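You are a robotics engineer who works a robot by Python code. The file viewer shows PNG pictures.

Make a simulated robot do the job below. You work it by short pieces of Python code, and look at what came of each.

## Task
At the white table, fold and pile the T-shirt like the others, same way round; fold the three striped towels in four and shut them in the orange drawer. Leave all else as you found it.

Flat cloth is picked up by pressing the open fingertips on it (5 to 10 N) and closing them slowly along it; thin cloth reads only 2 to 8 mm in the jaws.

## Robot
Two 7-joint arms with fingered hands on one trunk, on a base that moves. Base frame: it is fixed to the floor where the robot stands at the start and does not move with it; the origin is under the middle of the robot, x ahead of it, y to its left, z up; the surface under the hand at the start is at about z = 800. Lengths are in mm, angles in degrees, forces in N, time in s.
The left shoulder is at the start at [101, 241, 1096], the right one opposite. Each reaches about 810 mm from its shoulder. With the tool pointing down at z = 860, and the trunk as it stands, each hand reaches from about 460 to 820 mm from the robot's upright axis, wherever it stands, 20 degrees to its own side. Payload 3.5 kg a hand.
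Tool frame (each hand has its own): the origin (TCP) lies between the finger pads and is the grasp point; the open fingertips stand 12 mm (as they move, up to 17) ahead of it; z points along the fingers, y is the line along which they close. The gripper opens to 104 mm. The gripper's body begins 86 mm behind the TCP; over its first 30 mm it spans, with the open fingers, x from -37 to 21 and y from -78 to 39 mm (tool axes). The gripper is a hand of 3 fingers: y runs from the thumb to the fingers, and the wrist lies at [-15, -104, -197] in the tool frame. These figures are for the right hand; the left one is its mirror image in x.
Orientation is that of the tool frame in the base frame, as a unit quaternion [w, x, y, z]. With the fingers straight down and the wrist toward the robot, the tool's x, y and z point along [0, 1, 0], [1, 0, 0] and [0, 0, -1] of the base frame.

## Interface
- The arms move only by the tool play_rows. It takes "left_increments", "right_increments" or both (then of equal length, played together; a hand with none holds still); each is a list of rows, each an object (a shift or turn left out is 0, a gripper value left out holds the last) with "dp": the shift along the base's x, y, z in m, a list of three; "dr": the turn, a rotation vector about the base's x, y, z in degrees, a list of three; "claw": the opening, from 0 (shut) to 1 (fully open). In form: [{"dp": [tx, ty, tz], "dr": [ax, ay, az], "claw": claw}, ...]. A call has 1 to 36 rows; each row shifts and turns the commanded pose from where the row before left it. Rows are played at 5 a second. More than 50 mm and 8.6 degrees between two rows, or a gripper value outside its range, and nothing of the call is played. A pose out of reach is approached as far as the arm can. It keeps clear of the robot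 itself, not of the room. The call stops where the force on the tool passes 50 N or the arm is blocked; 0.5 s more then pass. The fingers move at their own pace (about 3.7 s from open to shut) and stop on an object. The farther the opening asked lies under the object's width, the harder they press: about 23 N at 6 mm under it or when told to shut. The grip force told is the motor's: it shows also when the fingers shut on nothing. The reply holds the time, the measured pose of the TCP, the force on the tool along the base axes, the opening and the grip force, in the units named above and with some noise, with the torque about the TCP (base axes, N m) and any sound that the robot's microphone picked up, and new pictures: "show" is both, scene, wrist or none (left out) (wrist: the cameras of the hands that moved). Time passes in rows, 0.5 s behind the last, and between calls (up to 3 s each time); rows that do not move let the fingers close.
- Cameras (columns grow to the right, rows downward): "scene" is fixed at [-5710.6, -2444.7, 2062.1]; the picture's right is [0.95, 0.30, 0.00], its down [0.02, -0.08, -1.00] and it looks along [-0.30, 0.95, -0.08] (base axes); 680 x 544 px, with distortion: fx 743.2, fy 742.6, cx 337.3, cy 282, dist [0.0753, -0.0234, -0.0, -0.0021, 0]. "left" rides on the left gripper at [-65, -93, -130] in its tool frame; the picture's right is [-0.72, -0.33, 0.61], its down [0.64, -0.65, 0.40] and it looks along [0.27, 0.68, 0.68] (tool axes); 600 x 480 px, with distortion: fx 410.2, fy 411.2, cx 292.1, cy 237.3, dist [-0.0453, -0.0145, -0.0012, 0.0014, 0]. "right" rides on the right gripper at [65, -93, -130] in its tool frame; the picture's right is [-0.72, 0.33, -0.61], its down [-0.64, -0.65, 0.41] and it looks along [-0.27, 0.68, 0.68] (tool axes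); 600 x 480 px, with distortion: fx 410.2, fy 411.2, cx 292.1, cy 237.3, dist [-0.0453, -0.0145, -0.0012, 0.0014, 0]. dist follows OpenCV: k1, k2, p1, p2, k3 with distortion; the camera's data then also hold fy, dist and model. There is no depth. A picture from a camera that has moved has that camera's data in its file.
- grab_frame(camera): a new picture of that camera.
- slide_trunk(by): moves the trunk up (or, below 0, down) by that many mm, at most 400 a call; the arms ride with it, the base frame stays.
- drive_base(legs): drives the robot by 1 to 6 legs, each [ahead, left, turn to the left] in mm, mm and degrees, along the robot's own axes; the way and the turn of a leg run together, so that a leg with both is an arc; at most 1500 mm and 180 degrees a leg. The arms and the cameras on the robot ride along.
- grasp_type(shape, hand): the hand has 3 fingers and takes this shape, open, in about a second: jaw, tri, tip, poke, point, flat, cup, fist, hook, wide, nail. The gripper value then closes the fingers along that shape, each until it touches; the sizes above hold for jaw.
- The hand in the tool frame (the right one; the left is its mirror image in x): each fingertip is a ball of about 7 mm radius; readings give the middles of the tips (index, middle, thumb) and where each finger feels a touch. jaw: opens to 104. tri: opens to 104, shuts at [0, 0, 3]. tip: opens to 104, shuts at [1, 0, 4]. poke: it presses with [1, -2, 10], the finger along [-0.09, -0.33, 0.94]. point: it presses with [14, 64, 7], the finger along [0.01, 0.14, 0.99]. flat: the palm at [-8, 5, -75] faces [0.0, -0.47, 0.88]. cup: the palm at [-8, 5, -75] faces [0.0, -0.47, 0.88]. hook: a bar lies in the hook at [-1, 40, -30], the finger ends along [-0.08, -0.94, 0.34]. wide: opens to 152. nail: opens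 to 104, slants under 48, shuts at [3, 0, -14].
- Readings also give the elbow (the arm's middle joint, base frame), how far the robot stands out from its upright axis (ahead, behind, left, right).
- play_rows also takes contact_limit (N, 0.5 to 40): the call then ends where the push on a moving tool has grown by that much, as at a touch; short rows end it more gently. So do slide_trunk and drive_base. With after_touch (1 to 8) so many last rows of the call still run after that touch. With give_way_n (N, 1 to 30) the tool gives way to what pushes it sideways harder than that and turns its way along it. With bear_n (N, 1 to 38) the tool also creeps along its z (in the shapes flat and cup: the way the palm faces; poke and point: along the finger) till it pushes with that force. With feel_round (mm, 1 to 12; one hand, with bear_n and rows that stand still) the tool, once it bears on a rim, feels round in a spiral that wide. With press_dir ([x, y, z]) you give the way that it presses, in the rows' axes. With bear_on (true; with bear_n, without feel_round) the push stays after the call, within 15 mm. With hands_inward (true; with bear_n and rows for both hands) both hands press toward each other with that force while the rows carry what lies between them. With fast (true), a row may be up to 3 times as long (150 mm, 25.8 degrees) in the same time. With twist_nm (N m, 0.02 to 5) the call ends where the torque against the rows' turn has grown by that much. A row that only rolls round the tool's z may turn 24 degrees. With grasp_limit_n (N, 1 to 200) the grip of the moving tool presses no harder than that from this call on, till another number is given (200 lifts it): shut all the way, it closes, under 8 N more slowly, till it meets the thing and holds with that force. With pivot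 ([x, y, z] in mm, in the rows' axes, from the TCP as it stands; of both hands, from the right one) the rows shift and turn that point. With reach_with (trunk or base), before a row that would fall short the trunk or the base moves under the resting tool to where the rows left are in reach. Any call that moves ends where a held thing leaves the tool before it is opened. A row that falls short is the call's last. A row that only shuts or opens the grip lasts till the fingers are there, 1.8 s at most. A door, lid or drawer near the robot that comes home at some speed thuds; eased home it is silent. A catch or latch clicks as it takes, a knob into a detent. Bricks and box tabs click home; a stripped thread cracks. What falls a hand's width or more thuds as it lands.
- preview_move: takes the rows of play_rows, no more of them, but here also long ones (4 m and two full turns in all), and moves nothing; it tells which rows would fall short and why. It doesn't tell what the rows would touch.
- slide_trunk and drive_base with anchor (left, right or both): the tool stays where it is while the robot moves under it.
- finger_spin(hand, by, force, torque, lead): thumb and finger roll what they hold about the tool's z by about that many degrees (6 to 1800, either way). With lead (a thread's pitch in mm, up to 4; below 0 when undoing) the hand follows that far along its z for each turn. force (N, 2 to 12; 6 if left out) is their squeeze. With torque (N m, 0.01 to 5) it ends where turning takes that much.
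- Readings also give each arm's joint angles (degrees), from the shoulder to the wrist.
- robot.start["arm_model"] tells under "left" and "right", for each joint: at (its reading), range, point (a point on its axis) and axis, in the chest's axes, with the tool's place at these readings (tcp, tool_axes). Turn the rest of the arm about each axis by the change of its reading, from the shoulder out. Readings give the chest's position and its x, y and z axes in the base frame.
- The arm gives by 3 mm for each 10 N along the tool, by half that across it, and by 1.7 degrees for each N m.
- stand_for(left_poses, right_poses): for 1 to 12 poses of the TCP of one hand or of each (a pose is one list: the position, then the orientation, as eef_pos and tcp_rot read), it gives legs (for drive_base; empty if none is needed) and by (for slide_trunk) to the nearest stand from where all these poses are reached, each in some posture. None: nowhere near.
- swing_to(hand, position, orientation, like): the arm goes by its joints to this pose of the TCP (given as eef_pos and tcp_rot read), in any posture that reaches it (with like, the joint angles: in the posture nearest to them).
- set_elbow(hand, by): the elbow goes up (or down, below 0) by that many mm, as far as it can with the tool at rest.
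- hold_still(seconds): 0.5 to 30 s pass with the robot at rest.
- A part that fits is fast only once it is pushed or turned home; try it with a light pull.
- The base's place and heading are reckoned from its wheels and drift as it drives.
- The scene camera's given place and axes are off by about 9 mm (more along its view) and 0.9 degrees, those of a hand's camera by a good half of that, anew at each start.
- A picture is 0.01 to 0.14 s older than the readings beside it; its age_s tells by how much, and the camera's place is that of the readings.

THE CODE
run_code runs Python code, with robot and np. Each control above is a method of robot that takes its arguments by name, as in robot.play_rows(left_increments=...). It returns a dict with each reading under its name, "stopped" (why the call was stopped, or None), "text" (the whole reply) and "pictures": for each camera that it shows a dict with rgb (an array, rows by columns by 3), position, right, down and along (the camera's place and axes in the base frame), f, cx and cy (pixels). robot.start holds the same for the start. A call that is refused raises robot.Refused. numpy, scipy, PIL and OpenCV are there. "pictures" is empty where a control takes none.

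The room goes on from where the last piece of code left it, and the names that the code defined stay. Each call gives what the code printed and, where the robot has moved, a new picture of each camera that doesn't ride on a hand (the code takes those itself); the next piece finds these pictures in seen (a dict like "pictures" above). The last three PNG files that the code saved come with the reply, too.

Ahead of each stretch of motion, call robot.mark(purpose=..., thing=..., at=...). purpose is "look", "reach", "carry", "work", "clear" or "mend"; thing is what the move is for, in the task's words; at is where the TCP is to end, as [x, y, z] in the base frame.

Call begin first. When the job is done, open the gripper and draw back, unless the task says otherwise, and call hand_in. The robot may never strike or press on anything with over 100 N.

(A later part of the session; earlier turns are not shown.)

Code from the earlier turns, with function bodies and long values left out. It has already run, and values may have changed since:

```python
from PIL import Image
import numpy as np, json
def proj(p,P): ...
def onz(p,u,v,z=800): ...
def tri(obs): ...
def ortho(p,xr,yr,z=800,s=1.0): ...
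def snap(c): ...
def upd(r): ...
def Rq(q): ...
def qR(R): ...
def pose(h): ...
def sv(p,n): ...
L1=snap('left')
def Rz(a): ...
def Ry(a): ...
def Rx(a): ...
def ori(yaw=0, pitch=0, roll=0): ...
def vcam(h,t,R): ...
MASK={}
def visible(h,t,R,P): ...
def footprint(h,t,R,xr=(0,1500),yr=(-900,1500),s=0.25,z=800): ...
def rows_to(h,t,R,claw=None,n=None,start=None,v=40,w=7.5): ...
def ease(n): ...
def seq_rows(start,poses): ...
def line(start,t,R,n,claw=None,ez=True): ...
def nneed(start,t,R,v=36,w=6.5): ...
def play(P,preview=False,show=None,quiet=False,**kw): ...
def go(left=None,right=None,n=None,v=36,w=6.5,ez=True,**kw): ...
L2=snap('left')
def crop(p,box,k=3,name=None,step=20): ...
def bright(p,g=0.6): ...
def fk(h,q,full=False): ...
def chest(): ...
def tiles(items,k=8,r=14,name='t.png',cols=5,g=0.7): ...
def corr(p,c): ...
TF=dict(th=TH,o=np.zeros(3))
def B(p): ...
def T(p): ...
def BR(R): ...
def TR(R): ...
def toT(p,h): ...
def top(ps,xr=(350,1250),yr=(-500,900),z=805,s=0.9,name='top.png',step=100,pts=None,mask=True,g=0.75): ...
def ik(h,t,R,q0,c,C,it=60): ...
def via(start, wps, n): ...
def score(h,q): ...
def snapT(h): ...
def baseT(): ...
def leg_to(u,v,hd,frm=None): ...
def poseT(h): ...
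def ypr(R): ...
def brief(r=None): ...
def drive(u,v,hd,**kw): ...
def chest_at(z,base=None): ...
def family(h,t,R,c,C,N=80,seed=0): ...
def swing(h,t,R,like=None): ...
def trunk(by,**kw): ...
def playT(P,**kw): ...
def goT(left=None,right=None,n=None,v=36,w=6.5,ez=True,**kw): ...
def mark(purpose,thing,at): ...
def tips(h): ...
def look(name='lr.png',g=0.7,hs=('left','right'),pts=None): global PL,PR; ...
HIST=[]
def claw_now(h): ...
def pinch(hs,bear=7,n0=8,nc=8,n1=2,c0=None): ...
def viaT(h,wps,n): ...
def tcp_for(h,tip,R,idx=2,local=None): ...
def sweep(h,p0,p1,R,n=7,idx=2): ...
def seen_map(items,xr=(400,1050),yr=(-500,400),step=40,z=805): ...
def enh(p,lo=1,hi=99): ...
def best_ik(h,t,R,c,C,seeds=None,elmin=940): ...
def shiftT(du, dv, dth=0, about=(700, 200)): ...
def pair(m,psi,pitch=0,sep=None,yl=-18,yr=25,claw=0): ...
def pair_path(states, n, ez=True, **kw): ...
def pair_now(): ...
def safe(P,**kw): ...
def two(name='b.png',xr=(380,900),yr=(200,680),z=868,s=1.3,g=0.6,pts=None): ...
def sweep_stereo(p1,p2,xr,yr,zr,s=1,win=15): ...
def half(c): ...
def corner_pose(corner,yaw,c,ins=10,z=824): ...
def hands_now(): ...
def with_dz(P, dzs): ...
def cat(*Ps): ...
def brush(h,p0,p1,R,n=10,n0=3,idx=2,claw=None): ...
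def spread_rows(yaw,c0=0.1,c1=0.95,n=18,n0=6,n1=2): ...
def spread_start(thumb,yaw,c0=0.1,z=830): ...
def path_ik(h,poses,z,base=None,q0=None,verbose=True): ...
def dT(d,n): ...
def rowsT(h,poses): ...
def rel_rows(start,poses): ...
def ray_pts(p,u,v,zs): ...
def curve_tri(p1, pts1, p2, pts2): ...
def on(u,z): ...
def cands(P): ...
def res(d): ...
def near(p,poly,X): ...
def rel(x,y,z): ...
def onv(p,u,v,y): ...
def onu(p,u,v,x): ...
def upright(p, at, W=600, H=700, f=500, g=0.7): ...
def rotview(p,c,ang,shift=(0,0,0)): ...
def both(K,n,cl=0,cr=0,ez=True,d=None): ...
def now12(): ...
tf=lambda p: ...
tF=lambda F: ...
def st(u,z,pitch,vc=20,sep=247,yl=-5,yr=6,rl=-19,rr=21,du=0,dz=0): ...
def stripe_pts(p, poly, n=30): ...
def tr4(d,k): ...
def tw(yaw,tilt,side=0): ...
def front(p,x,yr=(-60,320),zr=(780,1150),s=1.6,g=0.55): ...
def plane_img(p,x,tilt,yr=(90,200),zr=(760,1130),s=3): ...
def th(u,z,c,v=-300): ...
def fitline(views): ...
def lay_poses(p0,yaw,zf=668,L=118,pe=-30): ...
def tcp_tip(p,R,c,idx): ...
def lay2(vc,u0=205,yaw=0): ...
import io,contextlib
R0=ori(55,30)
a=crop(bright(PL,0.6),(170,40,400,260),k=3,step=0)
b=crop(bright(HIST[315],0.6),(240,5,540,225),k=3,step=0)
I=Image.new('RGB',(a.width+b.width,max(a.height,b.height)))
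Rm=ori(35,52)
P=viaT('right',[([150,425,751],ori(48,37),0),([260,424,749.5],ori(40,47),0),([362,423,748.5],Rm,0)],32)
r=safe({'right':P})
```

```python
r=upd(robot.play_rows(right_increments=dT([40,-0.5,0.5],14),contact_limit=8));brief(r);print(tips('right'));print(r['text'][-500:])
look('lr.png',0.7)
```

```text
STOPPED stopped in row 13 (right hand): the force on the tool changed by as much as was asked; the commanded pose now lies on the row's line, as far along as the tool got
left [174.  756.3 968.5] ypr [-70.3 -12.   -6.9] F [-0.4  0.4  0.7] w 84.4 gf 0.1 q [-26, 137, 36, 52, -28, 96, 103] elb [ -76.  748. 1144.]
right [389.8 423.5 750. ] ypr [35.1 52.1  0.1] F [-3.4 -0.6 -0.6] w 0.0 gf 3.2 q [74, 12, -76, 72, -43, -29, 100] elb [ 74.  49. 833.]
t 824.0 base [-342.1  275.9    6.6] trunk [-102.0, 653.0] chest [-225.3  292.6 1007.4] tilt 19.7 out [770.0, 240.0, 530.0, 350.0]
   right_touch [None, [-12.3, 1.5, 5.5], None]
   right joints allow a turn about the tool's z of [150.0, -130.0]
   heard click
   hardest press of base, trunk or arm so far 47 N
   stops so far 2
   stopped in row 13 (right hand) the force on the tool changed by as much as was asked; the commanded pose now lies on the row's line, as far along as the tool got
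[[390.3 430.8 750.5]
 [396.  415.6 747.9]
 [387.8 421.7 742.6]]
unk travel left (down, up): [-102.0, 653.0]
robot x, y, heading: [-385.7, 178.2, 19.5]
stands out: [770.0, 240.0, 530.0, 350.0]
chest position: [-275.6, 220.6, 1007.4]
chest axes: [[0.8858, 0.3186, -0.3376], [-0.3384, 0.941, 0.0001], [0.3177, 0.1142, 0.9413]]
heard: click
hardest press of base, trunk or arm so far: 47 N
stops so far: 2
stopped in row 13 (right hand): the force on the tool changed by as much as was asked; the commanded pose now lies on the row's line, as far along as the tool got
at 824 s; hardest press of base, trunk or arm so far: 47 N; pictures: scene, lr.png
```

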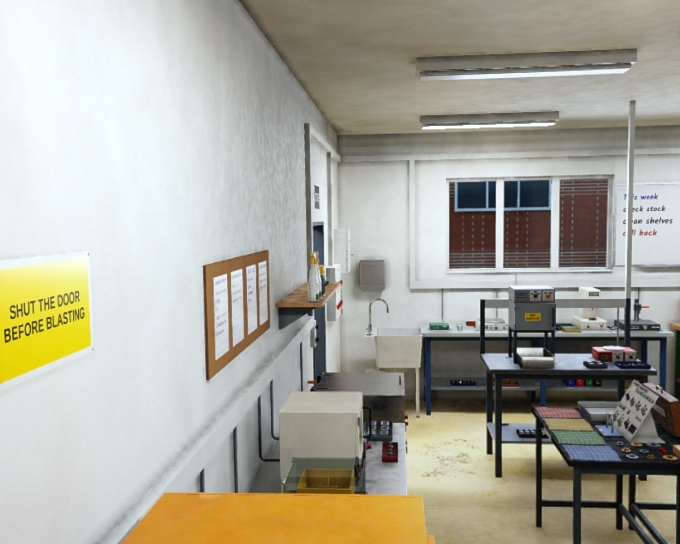

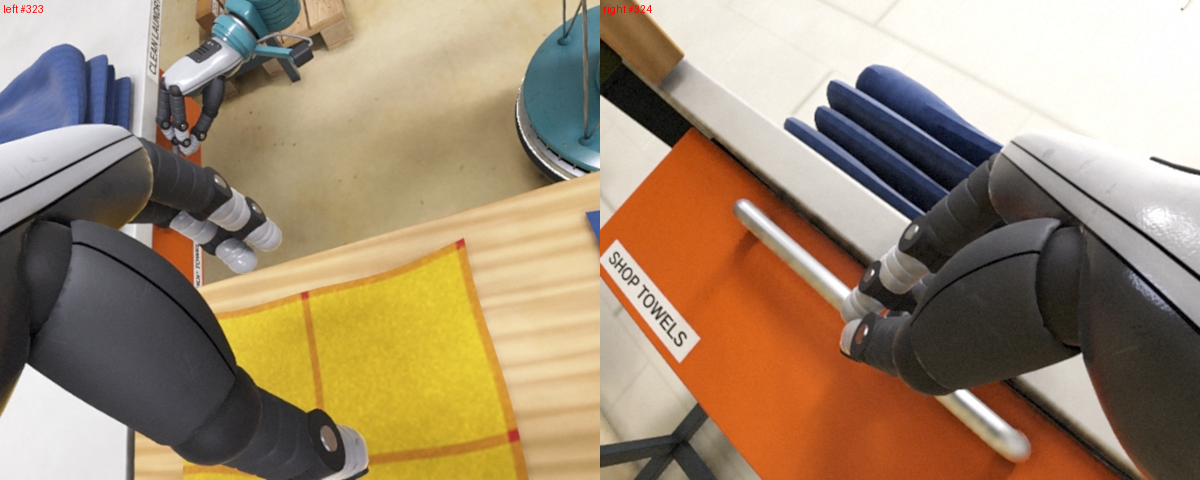

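```python
print('yellow corner',onz(PL,461,241,803).round(),'blue corner',onz(PL,587,212,803).round(),onz(PL,599,243,803).round(),'edge',onz(PL,590,176,800).round(),onz(PL,200,288,800).round())
Q=np.array([[-40,690,803],[-100,750,803],[90,690,803],[230,800,803],[370,700,803]])
for i,p in enumerate(HIST):
    try:
        u,v=proj(p,Q);ok=(u>0)&(u<599)&(v>0)&(v<479)
        ok=ok&(MASK[p['hand']][np.clip(v,0,479).astype(int),np.clip(u,0,599).astype(int)]==0)
        if ok[:4].any(): print(i,p['hand'],np.round(p['position']),ok.astype(int))
    except Exception as e: print(i,e)
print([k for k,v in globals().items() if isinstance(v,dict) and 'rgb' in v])
```

```text
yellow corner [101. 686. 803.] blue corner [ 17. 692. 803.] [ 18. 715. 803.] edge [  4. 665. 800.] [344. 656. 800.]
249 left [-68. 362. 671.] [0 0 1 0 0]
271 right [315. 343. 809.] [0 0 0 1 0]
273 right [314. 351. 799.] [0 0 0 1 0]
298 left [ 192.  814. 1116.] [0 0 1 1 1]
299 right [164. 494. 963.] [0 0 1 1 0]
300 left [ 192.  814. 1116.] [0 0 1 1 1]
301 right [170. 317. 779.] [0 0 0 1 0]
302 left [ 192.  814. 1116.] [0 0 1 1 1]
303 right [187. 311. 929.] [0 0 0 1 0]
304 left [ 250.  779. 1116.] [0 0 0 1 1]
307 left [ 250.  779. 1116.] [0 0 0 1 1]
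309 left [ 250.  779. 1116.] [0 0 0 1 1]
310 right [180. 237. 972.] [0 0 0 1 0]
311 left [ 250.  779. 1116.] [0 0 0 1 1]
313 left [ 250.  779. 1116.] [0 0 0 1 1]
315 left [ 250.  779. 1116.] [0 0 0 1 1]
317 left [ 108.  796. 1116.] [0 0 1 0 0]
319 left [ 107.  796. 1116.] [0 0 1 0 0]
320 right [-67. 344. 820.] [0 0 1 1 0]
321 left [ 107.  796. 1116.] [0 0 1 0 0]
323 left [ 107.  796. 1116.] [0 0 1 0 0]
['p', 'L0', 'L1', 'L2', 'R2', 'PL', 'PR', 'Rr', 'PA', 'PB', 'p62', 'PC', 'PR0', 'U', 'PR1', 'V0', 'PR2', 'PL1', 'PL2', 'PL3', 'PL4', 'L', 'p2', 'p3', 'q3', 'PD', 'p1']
at 824 s; hardest press of base, trunk or arm so far: 47 N; pictures: none, as the robot has not moved
```

```python
for k in ['L0','L1','L2','R2','Rr','PA','PB','PC','PR0','PR1','PR2','PL1','PL2','PL3','PL4','L','PD','p62']:
    p=globals()[k]
    try:
        u,v=proj(p,Q);ok=(u>0)&(u<599)&(v>0)&(v<479)
        print(k,p.get('hand'),np.round(p['position']),np.round(p['along'],2),ok.astype(int))
    except Exception as e: print(k,e)
print(TF)
sp=robot.start['pictures'];print(sp.keys())
ims=[bright(sp[h],0.7)['rgb'] for h in('left','right') if h in sp]
Image.fromarray(np.hstack(ims+[bright(L1,0.7)['rgb']])).save('c.png')
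```

```text
L0 None [ 252.  415. 1039.] [ 0.7  0.3 -0.7] [0 0 0 0 0]
L1 None [ 252.  416. 1419.] [ 0.7  0.3 -0.7] [0 0 0 0 0]
L2 None [ 301.  462. 1432.] [ 0.1  0.6 -0.8] [0 0 1 1 1]
R2 None [ 419.   -7. 1401.] [ 0.2 -0.7 -0.7] [0 0 0 0 0]
Rr right [ 689. -107.  979.] [ 0.9  0.1 -0.4] [0 0 0 0 0]
PA left [152. 374. 929.] [ 0.9  0.3 -0.3] [0 0 0 0 0]
PB left [164. 370. 770.] [0.9 0.3 0.3] [0 0 0 0 0]
PC left [165. 222. 777.] [0.9 0.3 0.3] [0 0 0 0 0]
PR0 right [ 283. -224. 1074.] [0.6 0.8 0. ] [0 0 0 0 0]
PR1 right [ 418. -181. 1056.] [0.6 0.8 0. ] [0 0 0 0 0]
PR2 right [ 672.  -57. 1076.] [0.5 0.9 0. ] [0 0 0 0 0]
PL1 left [ 552.  388. 1105.] [ 0.6 -0.8 -0.1] [0 0 0 0 0]
PL2 left [ 615.  327. 1055.] [ 0.5 -0.8 -0.1] [0 0 0 0 0]
PL3 left [ 641.  231. 1103.] [ 0.2 -1.  -0.1] [0 0 0 0 0]
PL4 left [ 657.  201. 1103.] [ 0.2 -1.  -0.1] [0 0 0 0 0]
L left [ 656.  206. 1236.] [ 0.8 -0.1 -0.6] [0 0 0 0 0]
PD left [232. 356. 674.] [0.8 0.3 0.6] [0 0 0 0 0]
p62 left [ 450.  549. 1273.] [ 0.5  0.1 -0.8] [0 0 0 0 0]
{'th': np.float64(12.920366759734636), 'o': array([  9.4, -14.3,   0. ])}
dict_keys(['scene', 'right', 'left'])
at 824 s; hardest press of base, trunk or arm so far: 47 N; pictures: c.png
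```

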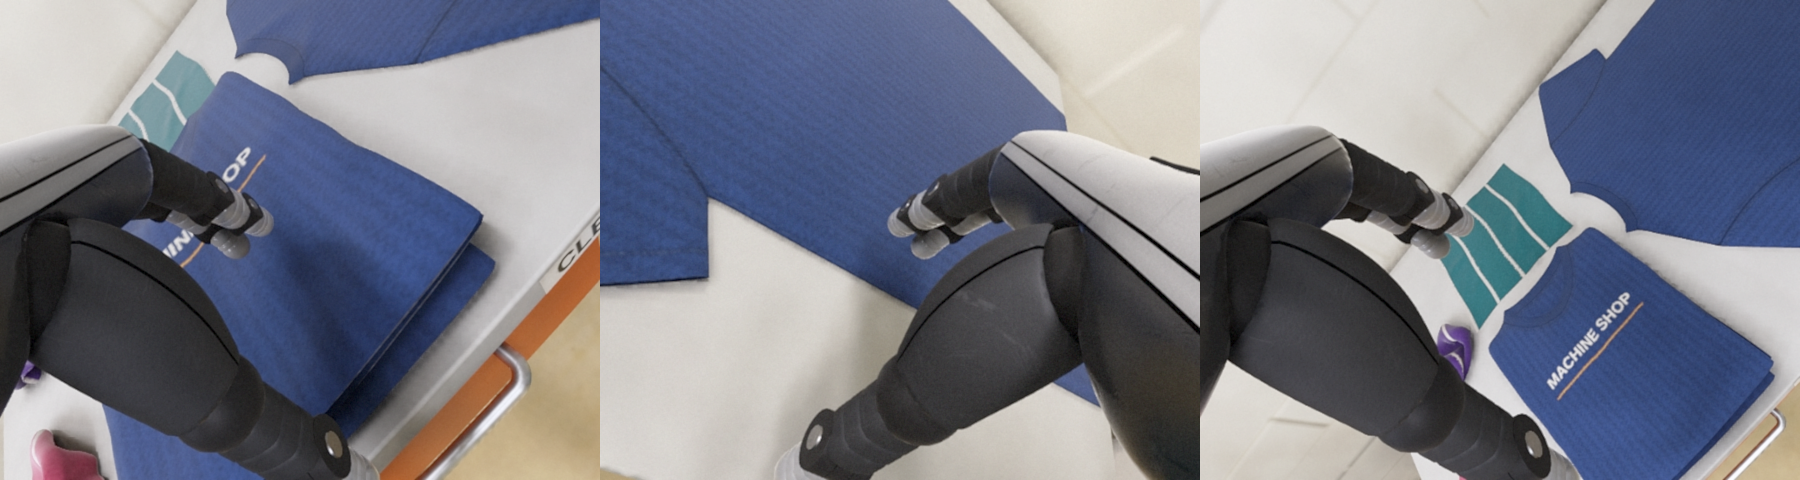

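```python
print(L2.keys())
def toT(p):
    q=dict(p);q['position']=T(p['position'])
    for k in('right','down','along'):q[k]=Rz(-TF['th']).apply(p[k])
    q.setdefault('hand','left');return q
a=np.array(top([toT(L2)],xr=(-100,500),yr=(550,1150),z=803,s=1.0,name=None,step=50,mask=False))
b=np.array(top([PL],xr=(-100,500),yr=(550,1150),z=803,s=1.0,name=None,step=50,mask=False))
Image.fromarray(np.hstack([a,b])).save('b.png');Image.fromarray(bright(L2,0.7)['rgb']).save('c.png')
```

```text
dict_keys(['position', 'right', 'down', 'along', 'f', 'cx', 'cy', 'fy', 'dist', 'model', 'age_s', 'rgb'])
at 824 s; hardest press of base, trunk or arm so far: 47 N; pictures: b.png, c.png
```

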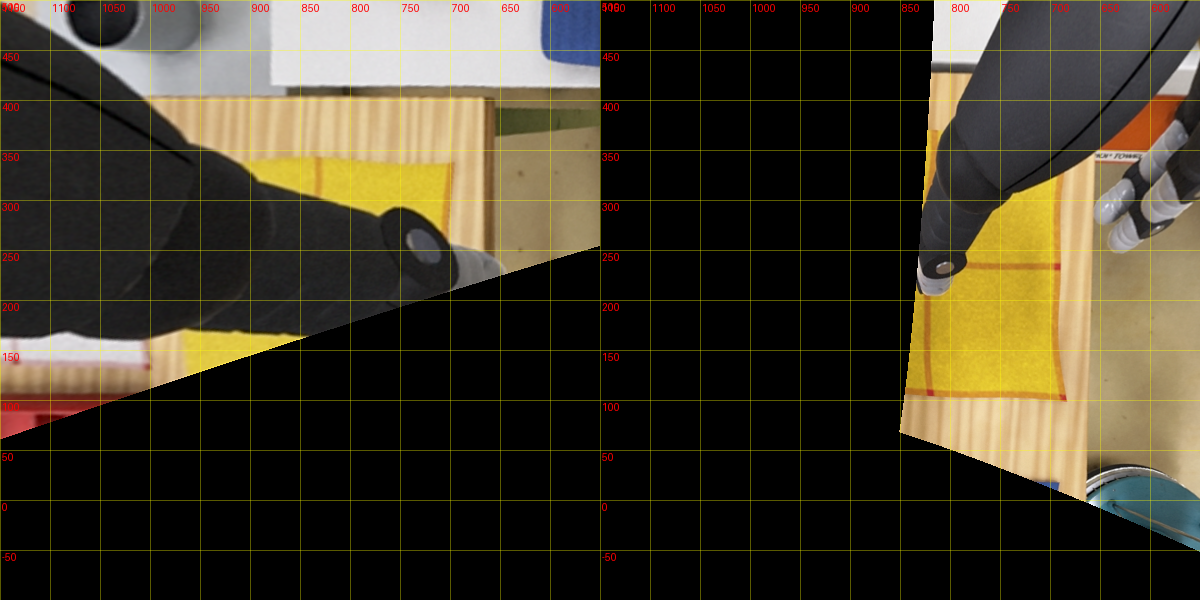

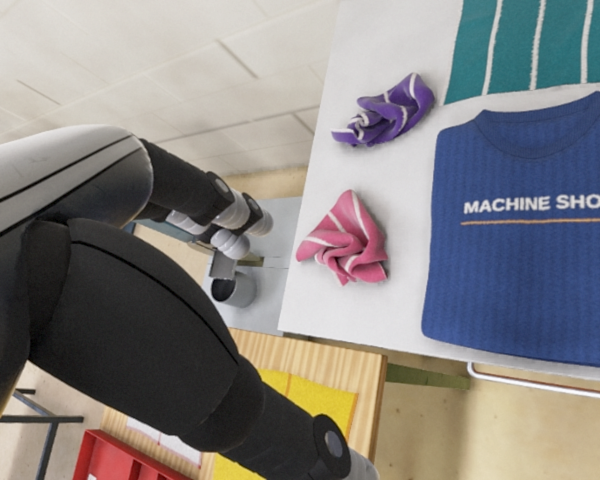

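```python
mark('clear','orange drawer',[130,330,860])
t,R=poseT('right')
P=viaT('right',[(t+[-35,-5,3],R,0.05),([310,380,800],ori(25,52),1.0),([290,340,870],ori(15,50),1.0)],16)
r=safe({'right':P})
look('lr0.png',0.7)
b=baseT();r=drive(b[0]-160,b[1]-18,b[2])
look('lr.png',0.7)
top([PL],xr=(-300,300),yr=(550,950),z=803,s=1.2,name='top.png',step=50,mask=False)
```

```text
left [174.2 756.4 968.4] ypr [-70.3 -12.   -6.9] F [-1.1  0.7  0.5] w 84.4 gf 0.1 q [-26, 137, 36, 52, -28, 96, 103] elb [ -76.  748. 1144.]
right [291.3 339.7 868.3] ypr [15.1 50.   0.2] F [-0.6  0.8 -1.4] w 97.0 gf 0.0 q [77, 23, -73, 118, -20, -80, 73] elb [ 79.  -4. 850.]
t 827.6 base [-342.1  275.9    6.6] trunk [-102.0, 653.0] chest [-224.9  292.6 1007. ] tilt 19.8 out [690.0, 240.0, 530.0, 390.0]
   right joints allow a turn about the tool's z of [90.0, -100.0]
   hardest press of base, trunk or arm so far 47 N
   stops so far 2
Traceback (most recent call last):
  File "code283", line 5, in <module>
    look('lr0.png',0.7)
    ~~~~^^^^^^^^^^^^^^^
  File "code20", line 16, in look
    p=snapT(h);p['pose']=poseT(h);p['w']=S[h+'_gripper_width']
  File "code15", line 4, in snapT
    def snapT(h): return toT(snap(h),h)
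                         ~~~^^^^^^^^^^^
TypeError: toT() takes 1 positional argument but 2 were given
at 829 s; hardest press of base, trunk or arm so far: 47 N; pictures: scene
```

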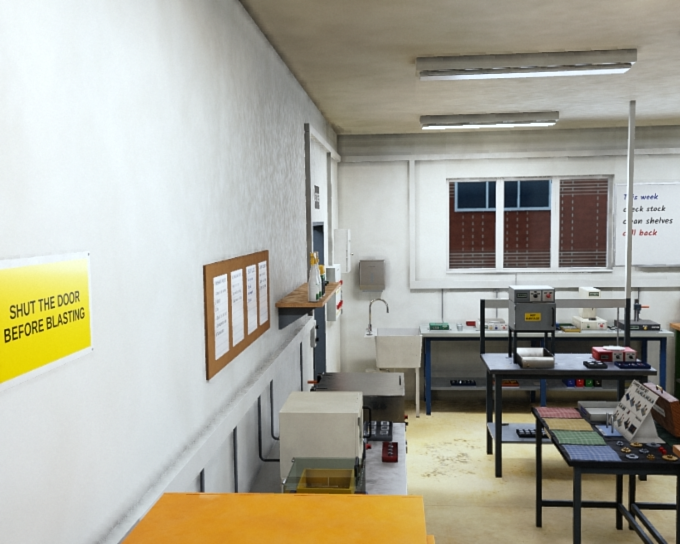

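```python
def toT(p,h='left'):
    q=dict(p);q['position']=T(p['position'])
    for k in('right','down','along'):q[k]=Rz(-TF['th']).apply(p[k])
    q['hand']=h;return q
look('lr0.png',0.7)
Q=np.array([[15,750,950],[-50,750,950],[15,750,850],[60,750,900]])
for i in (320,249,318,310): print(i,np.round(proj(HIST[i],Q)).T.tolist())
a=crop(bright(PL,0.7),(500,150,600,290),k=4);a.save('c.png')
```

```text
320 [[244.0, -214.0], [-10000.0, -10000.0], [155.0, -109.0], [237.0, -112.0]]
249 [[-119.0, 325.0], [-10000.0, -10000.0], [-10000.0, -10000.0], [-67.0, 383.0]]
318 [[-10000.0, -10000.0], [-10000.0, -10000.0], [347.0, -209.0], [-10000.0, -10000.0]]
310 [[-10000.0, -10000.0], [-10000.0, -10000.0], [271.0, -156.0], [336.0, -168.0]]
at 831 s; hardest press of base, trunk or arm so far: 47 N; pictures: lr0.png, c.png
```

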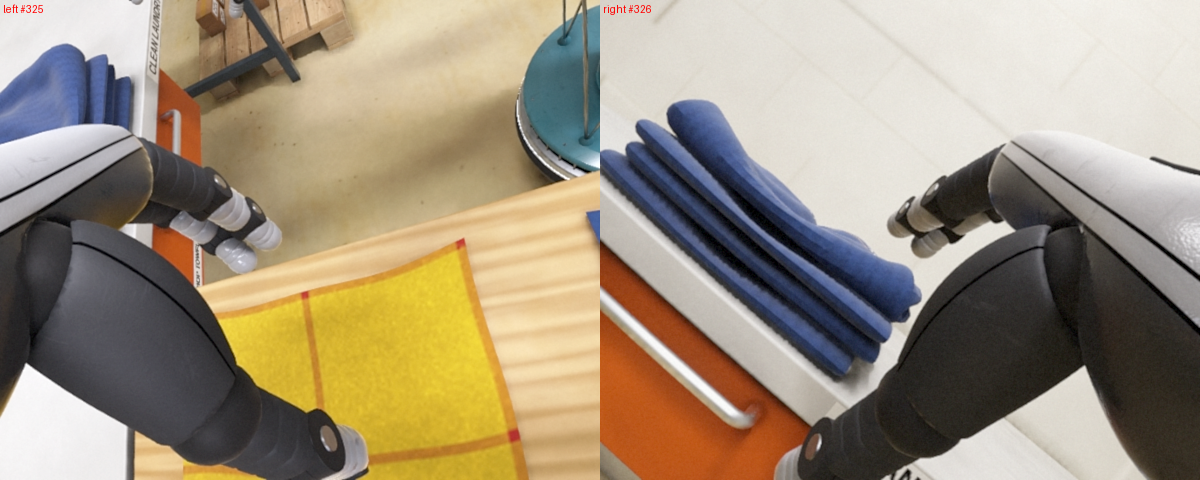

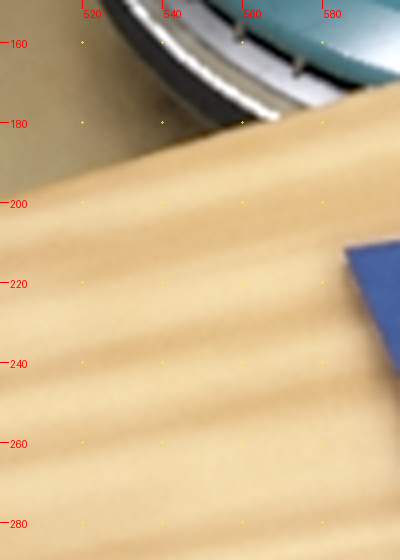

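```python
b=baseT();mark('clear','orange drawer',[125,320,870])
r=drive(b[0]-165,b[1]-19,b[2],contact_limit=6)
look('lr.png',0.7)
top([PL],xr=(-300,300),yr=(550,950),z=803,s=1.2,name='top.png',step=50,mask=False)
```

```text
left [ 16.2 734.4 968.1] ypr [-70.5 -12.   -7. ] F [-0.7  0.7  0.3] w 84.4 gf 0.1 q [-26, 137, 36, 52, -28, 96, 103] elb [-235.  728. 1144.]
right [130.7 317.  868.2] ypr [14.7 50.   0.4] F [-0.2  0.8 -1. ] w 97.0 gf 0.0 q [77, 23, -73, 118, -20, -80, 73] elb [-84. -26. 850.]
t 835.7 base [-509.6  258.9    6.7] trunk [-101.0, 653.0] chest [-385.6  273.  1007. ] tilt 19.8 out [690.0, 240.0, 530.0, 390.0]
   hardest press of base, trunk or arm so far 47 N
   stops so far 2
at 838 s; hardest press of base, trunk or arm so far: 47 N; pictures: scene, lr.png, top.png
```

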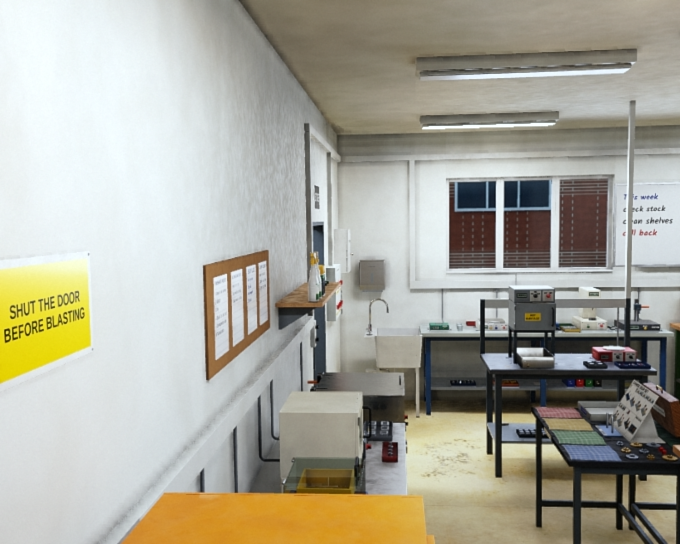

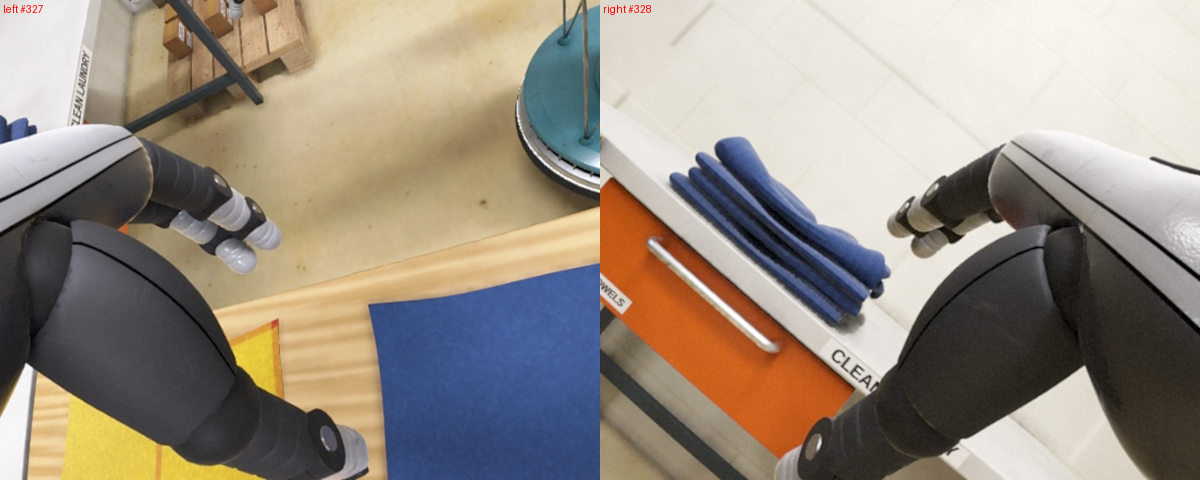

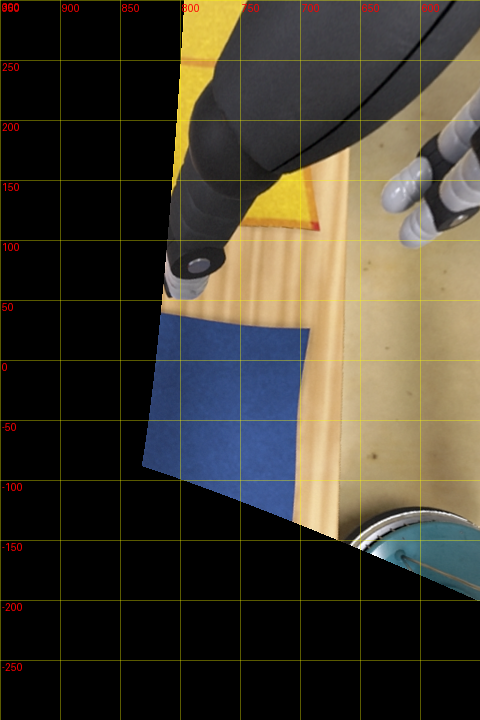

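Request:
hand_in()

```text
Handed in.
```

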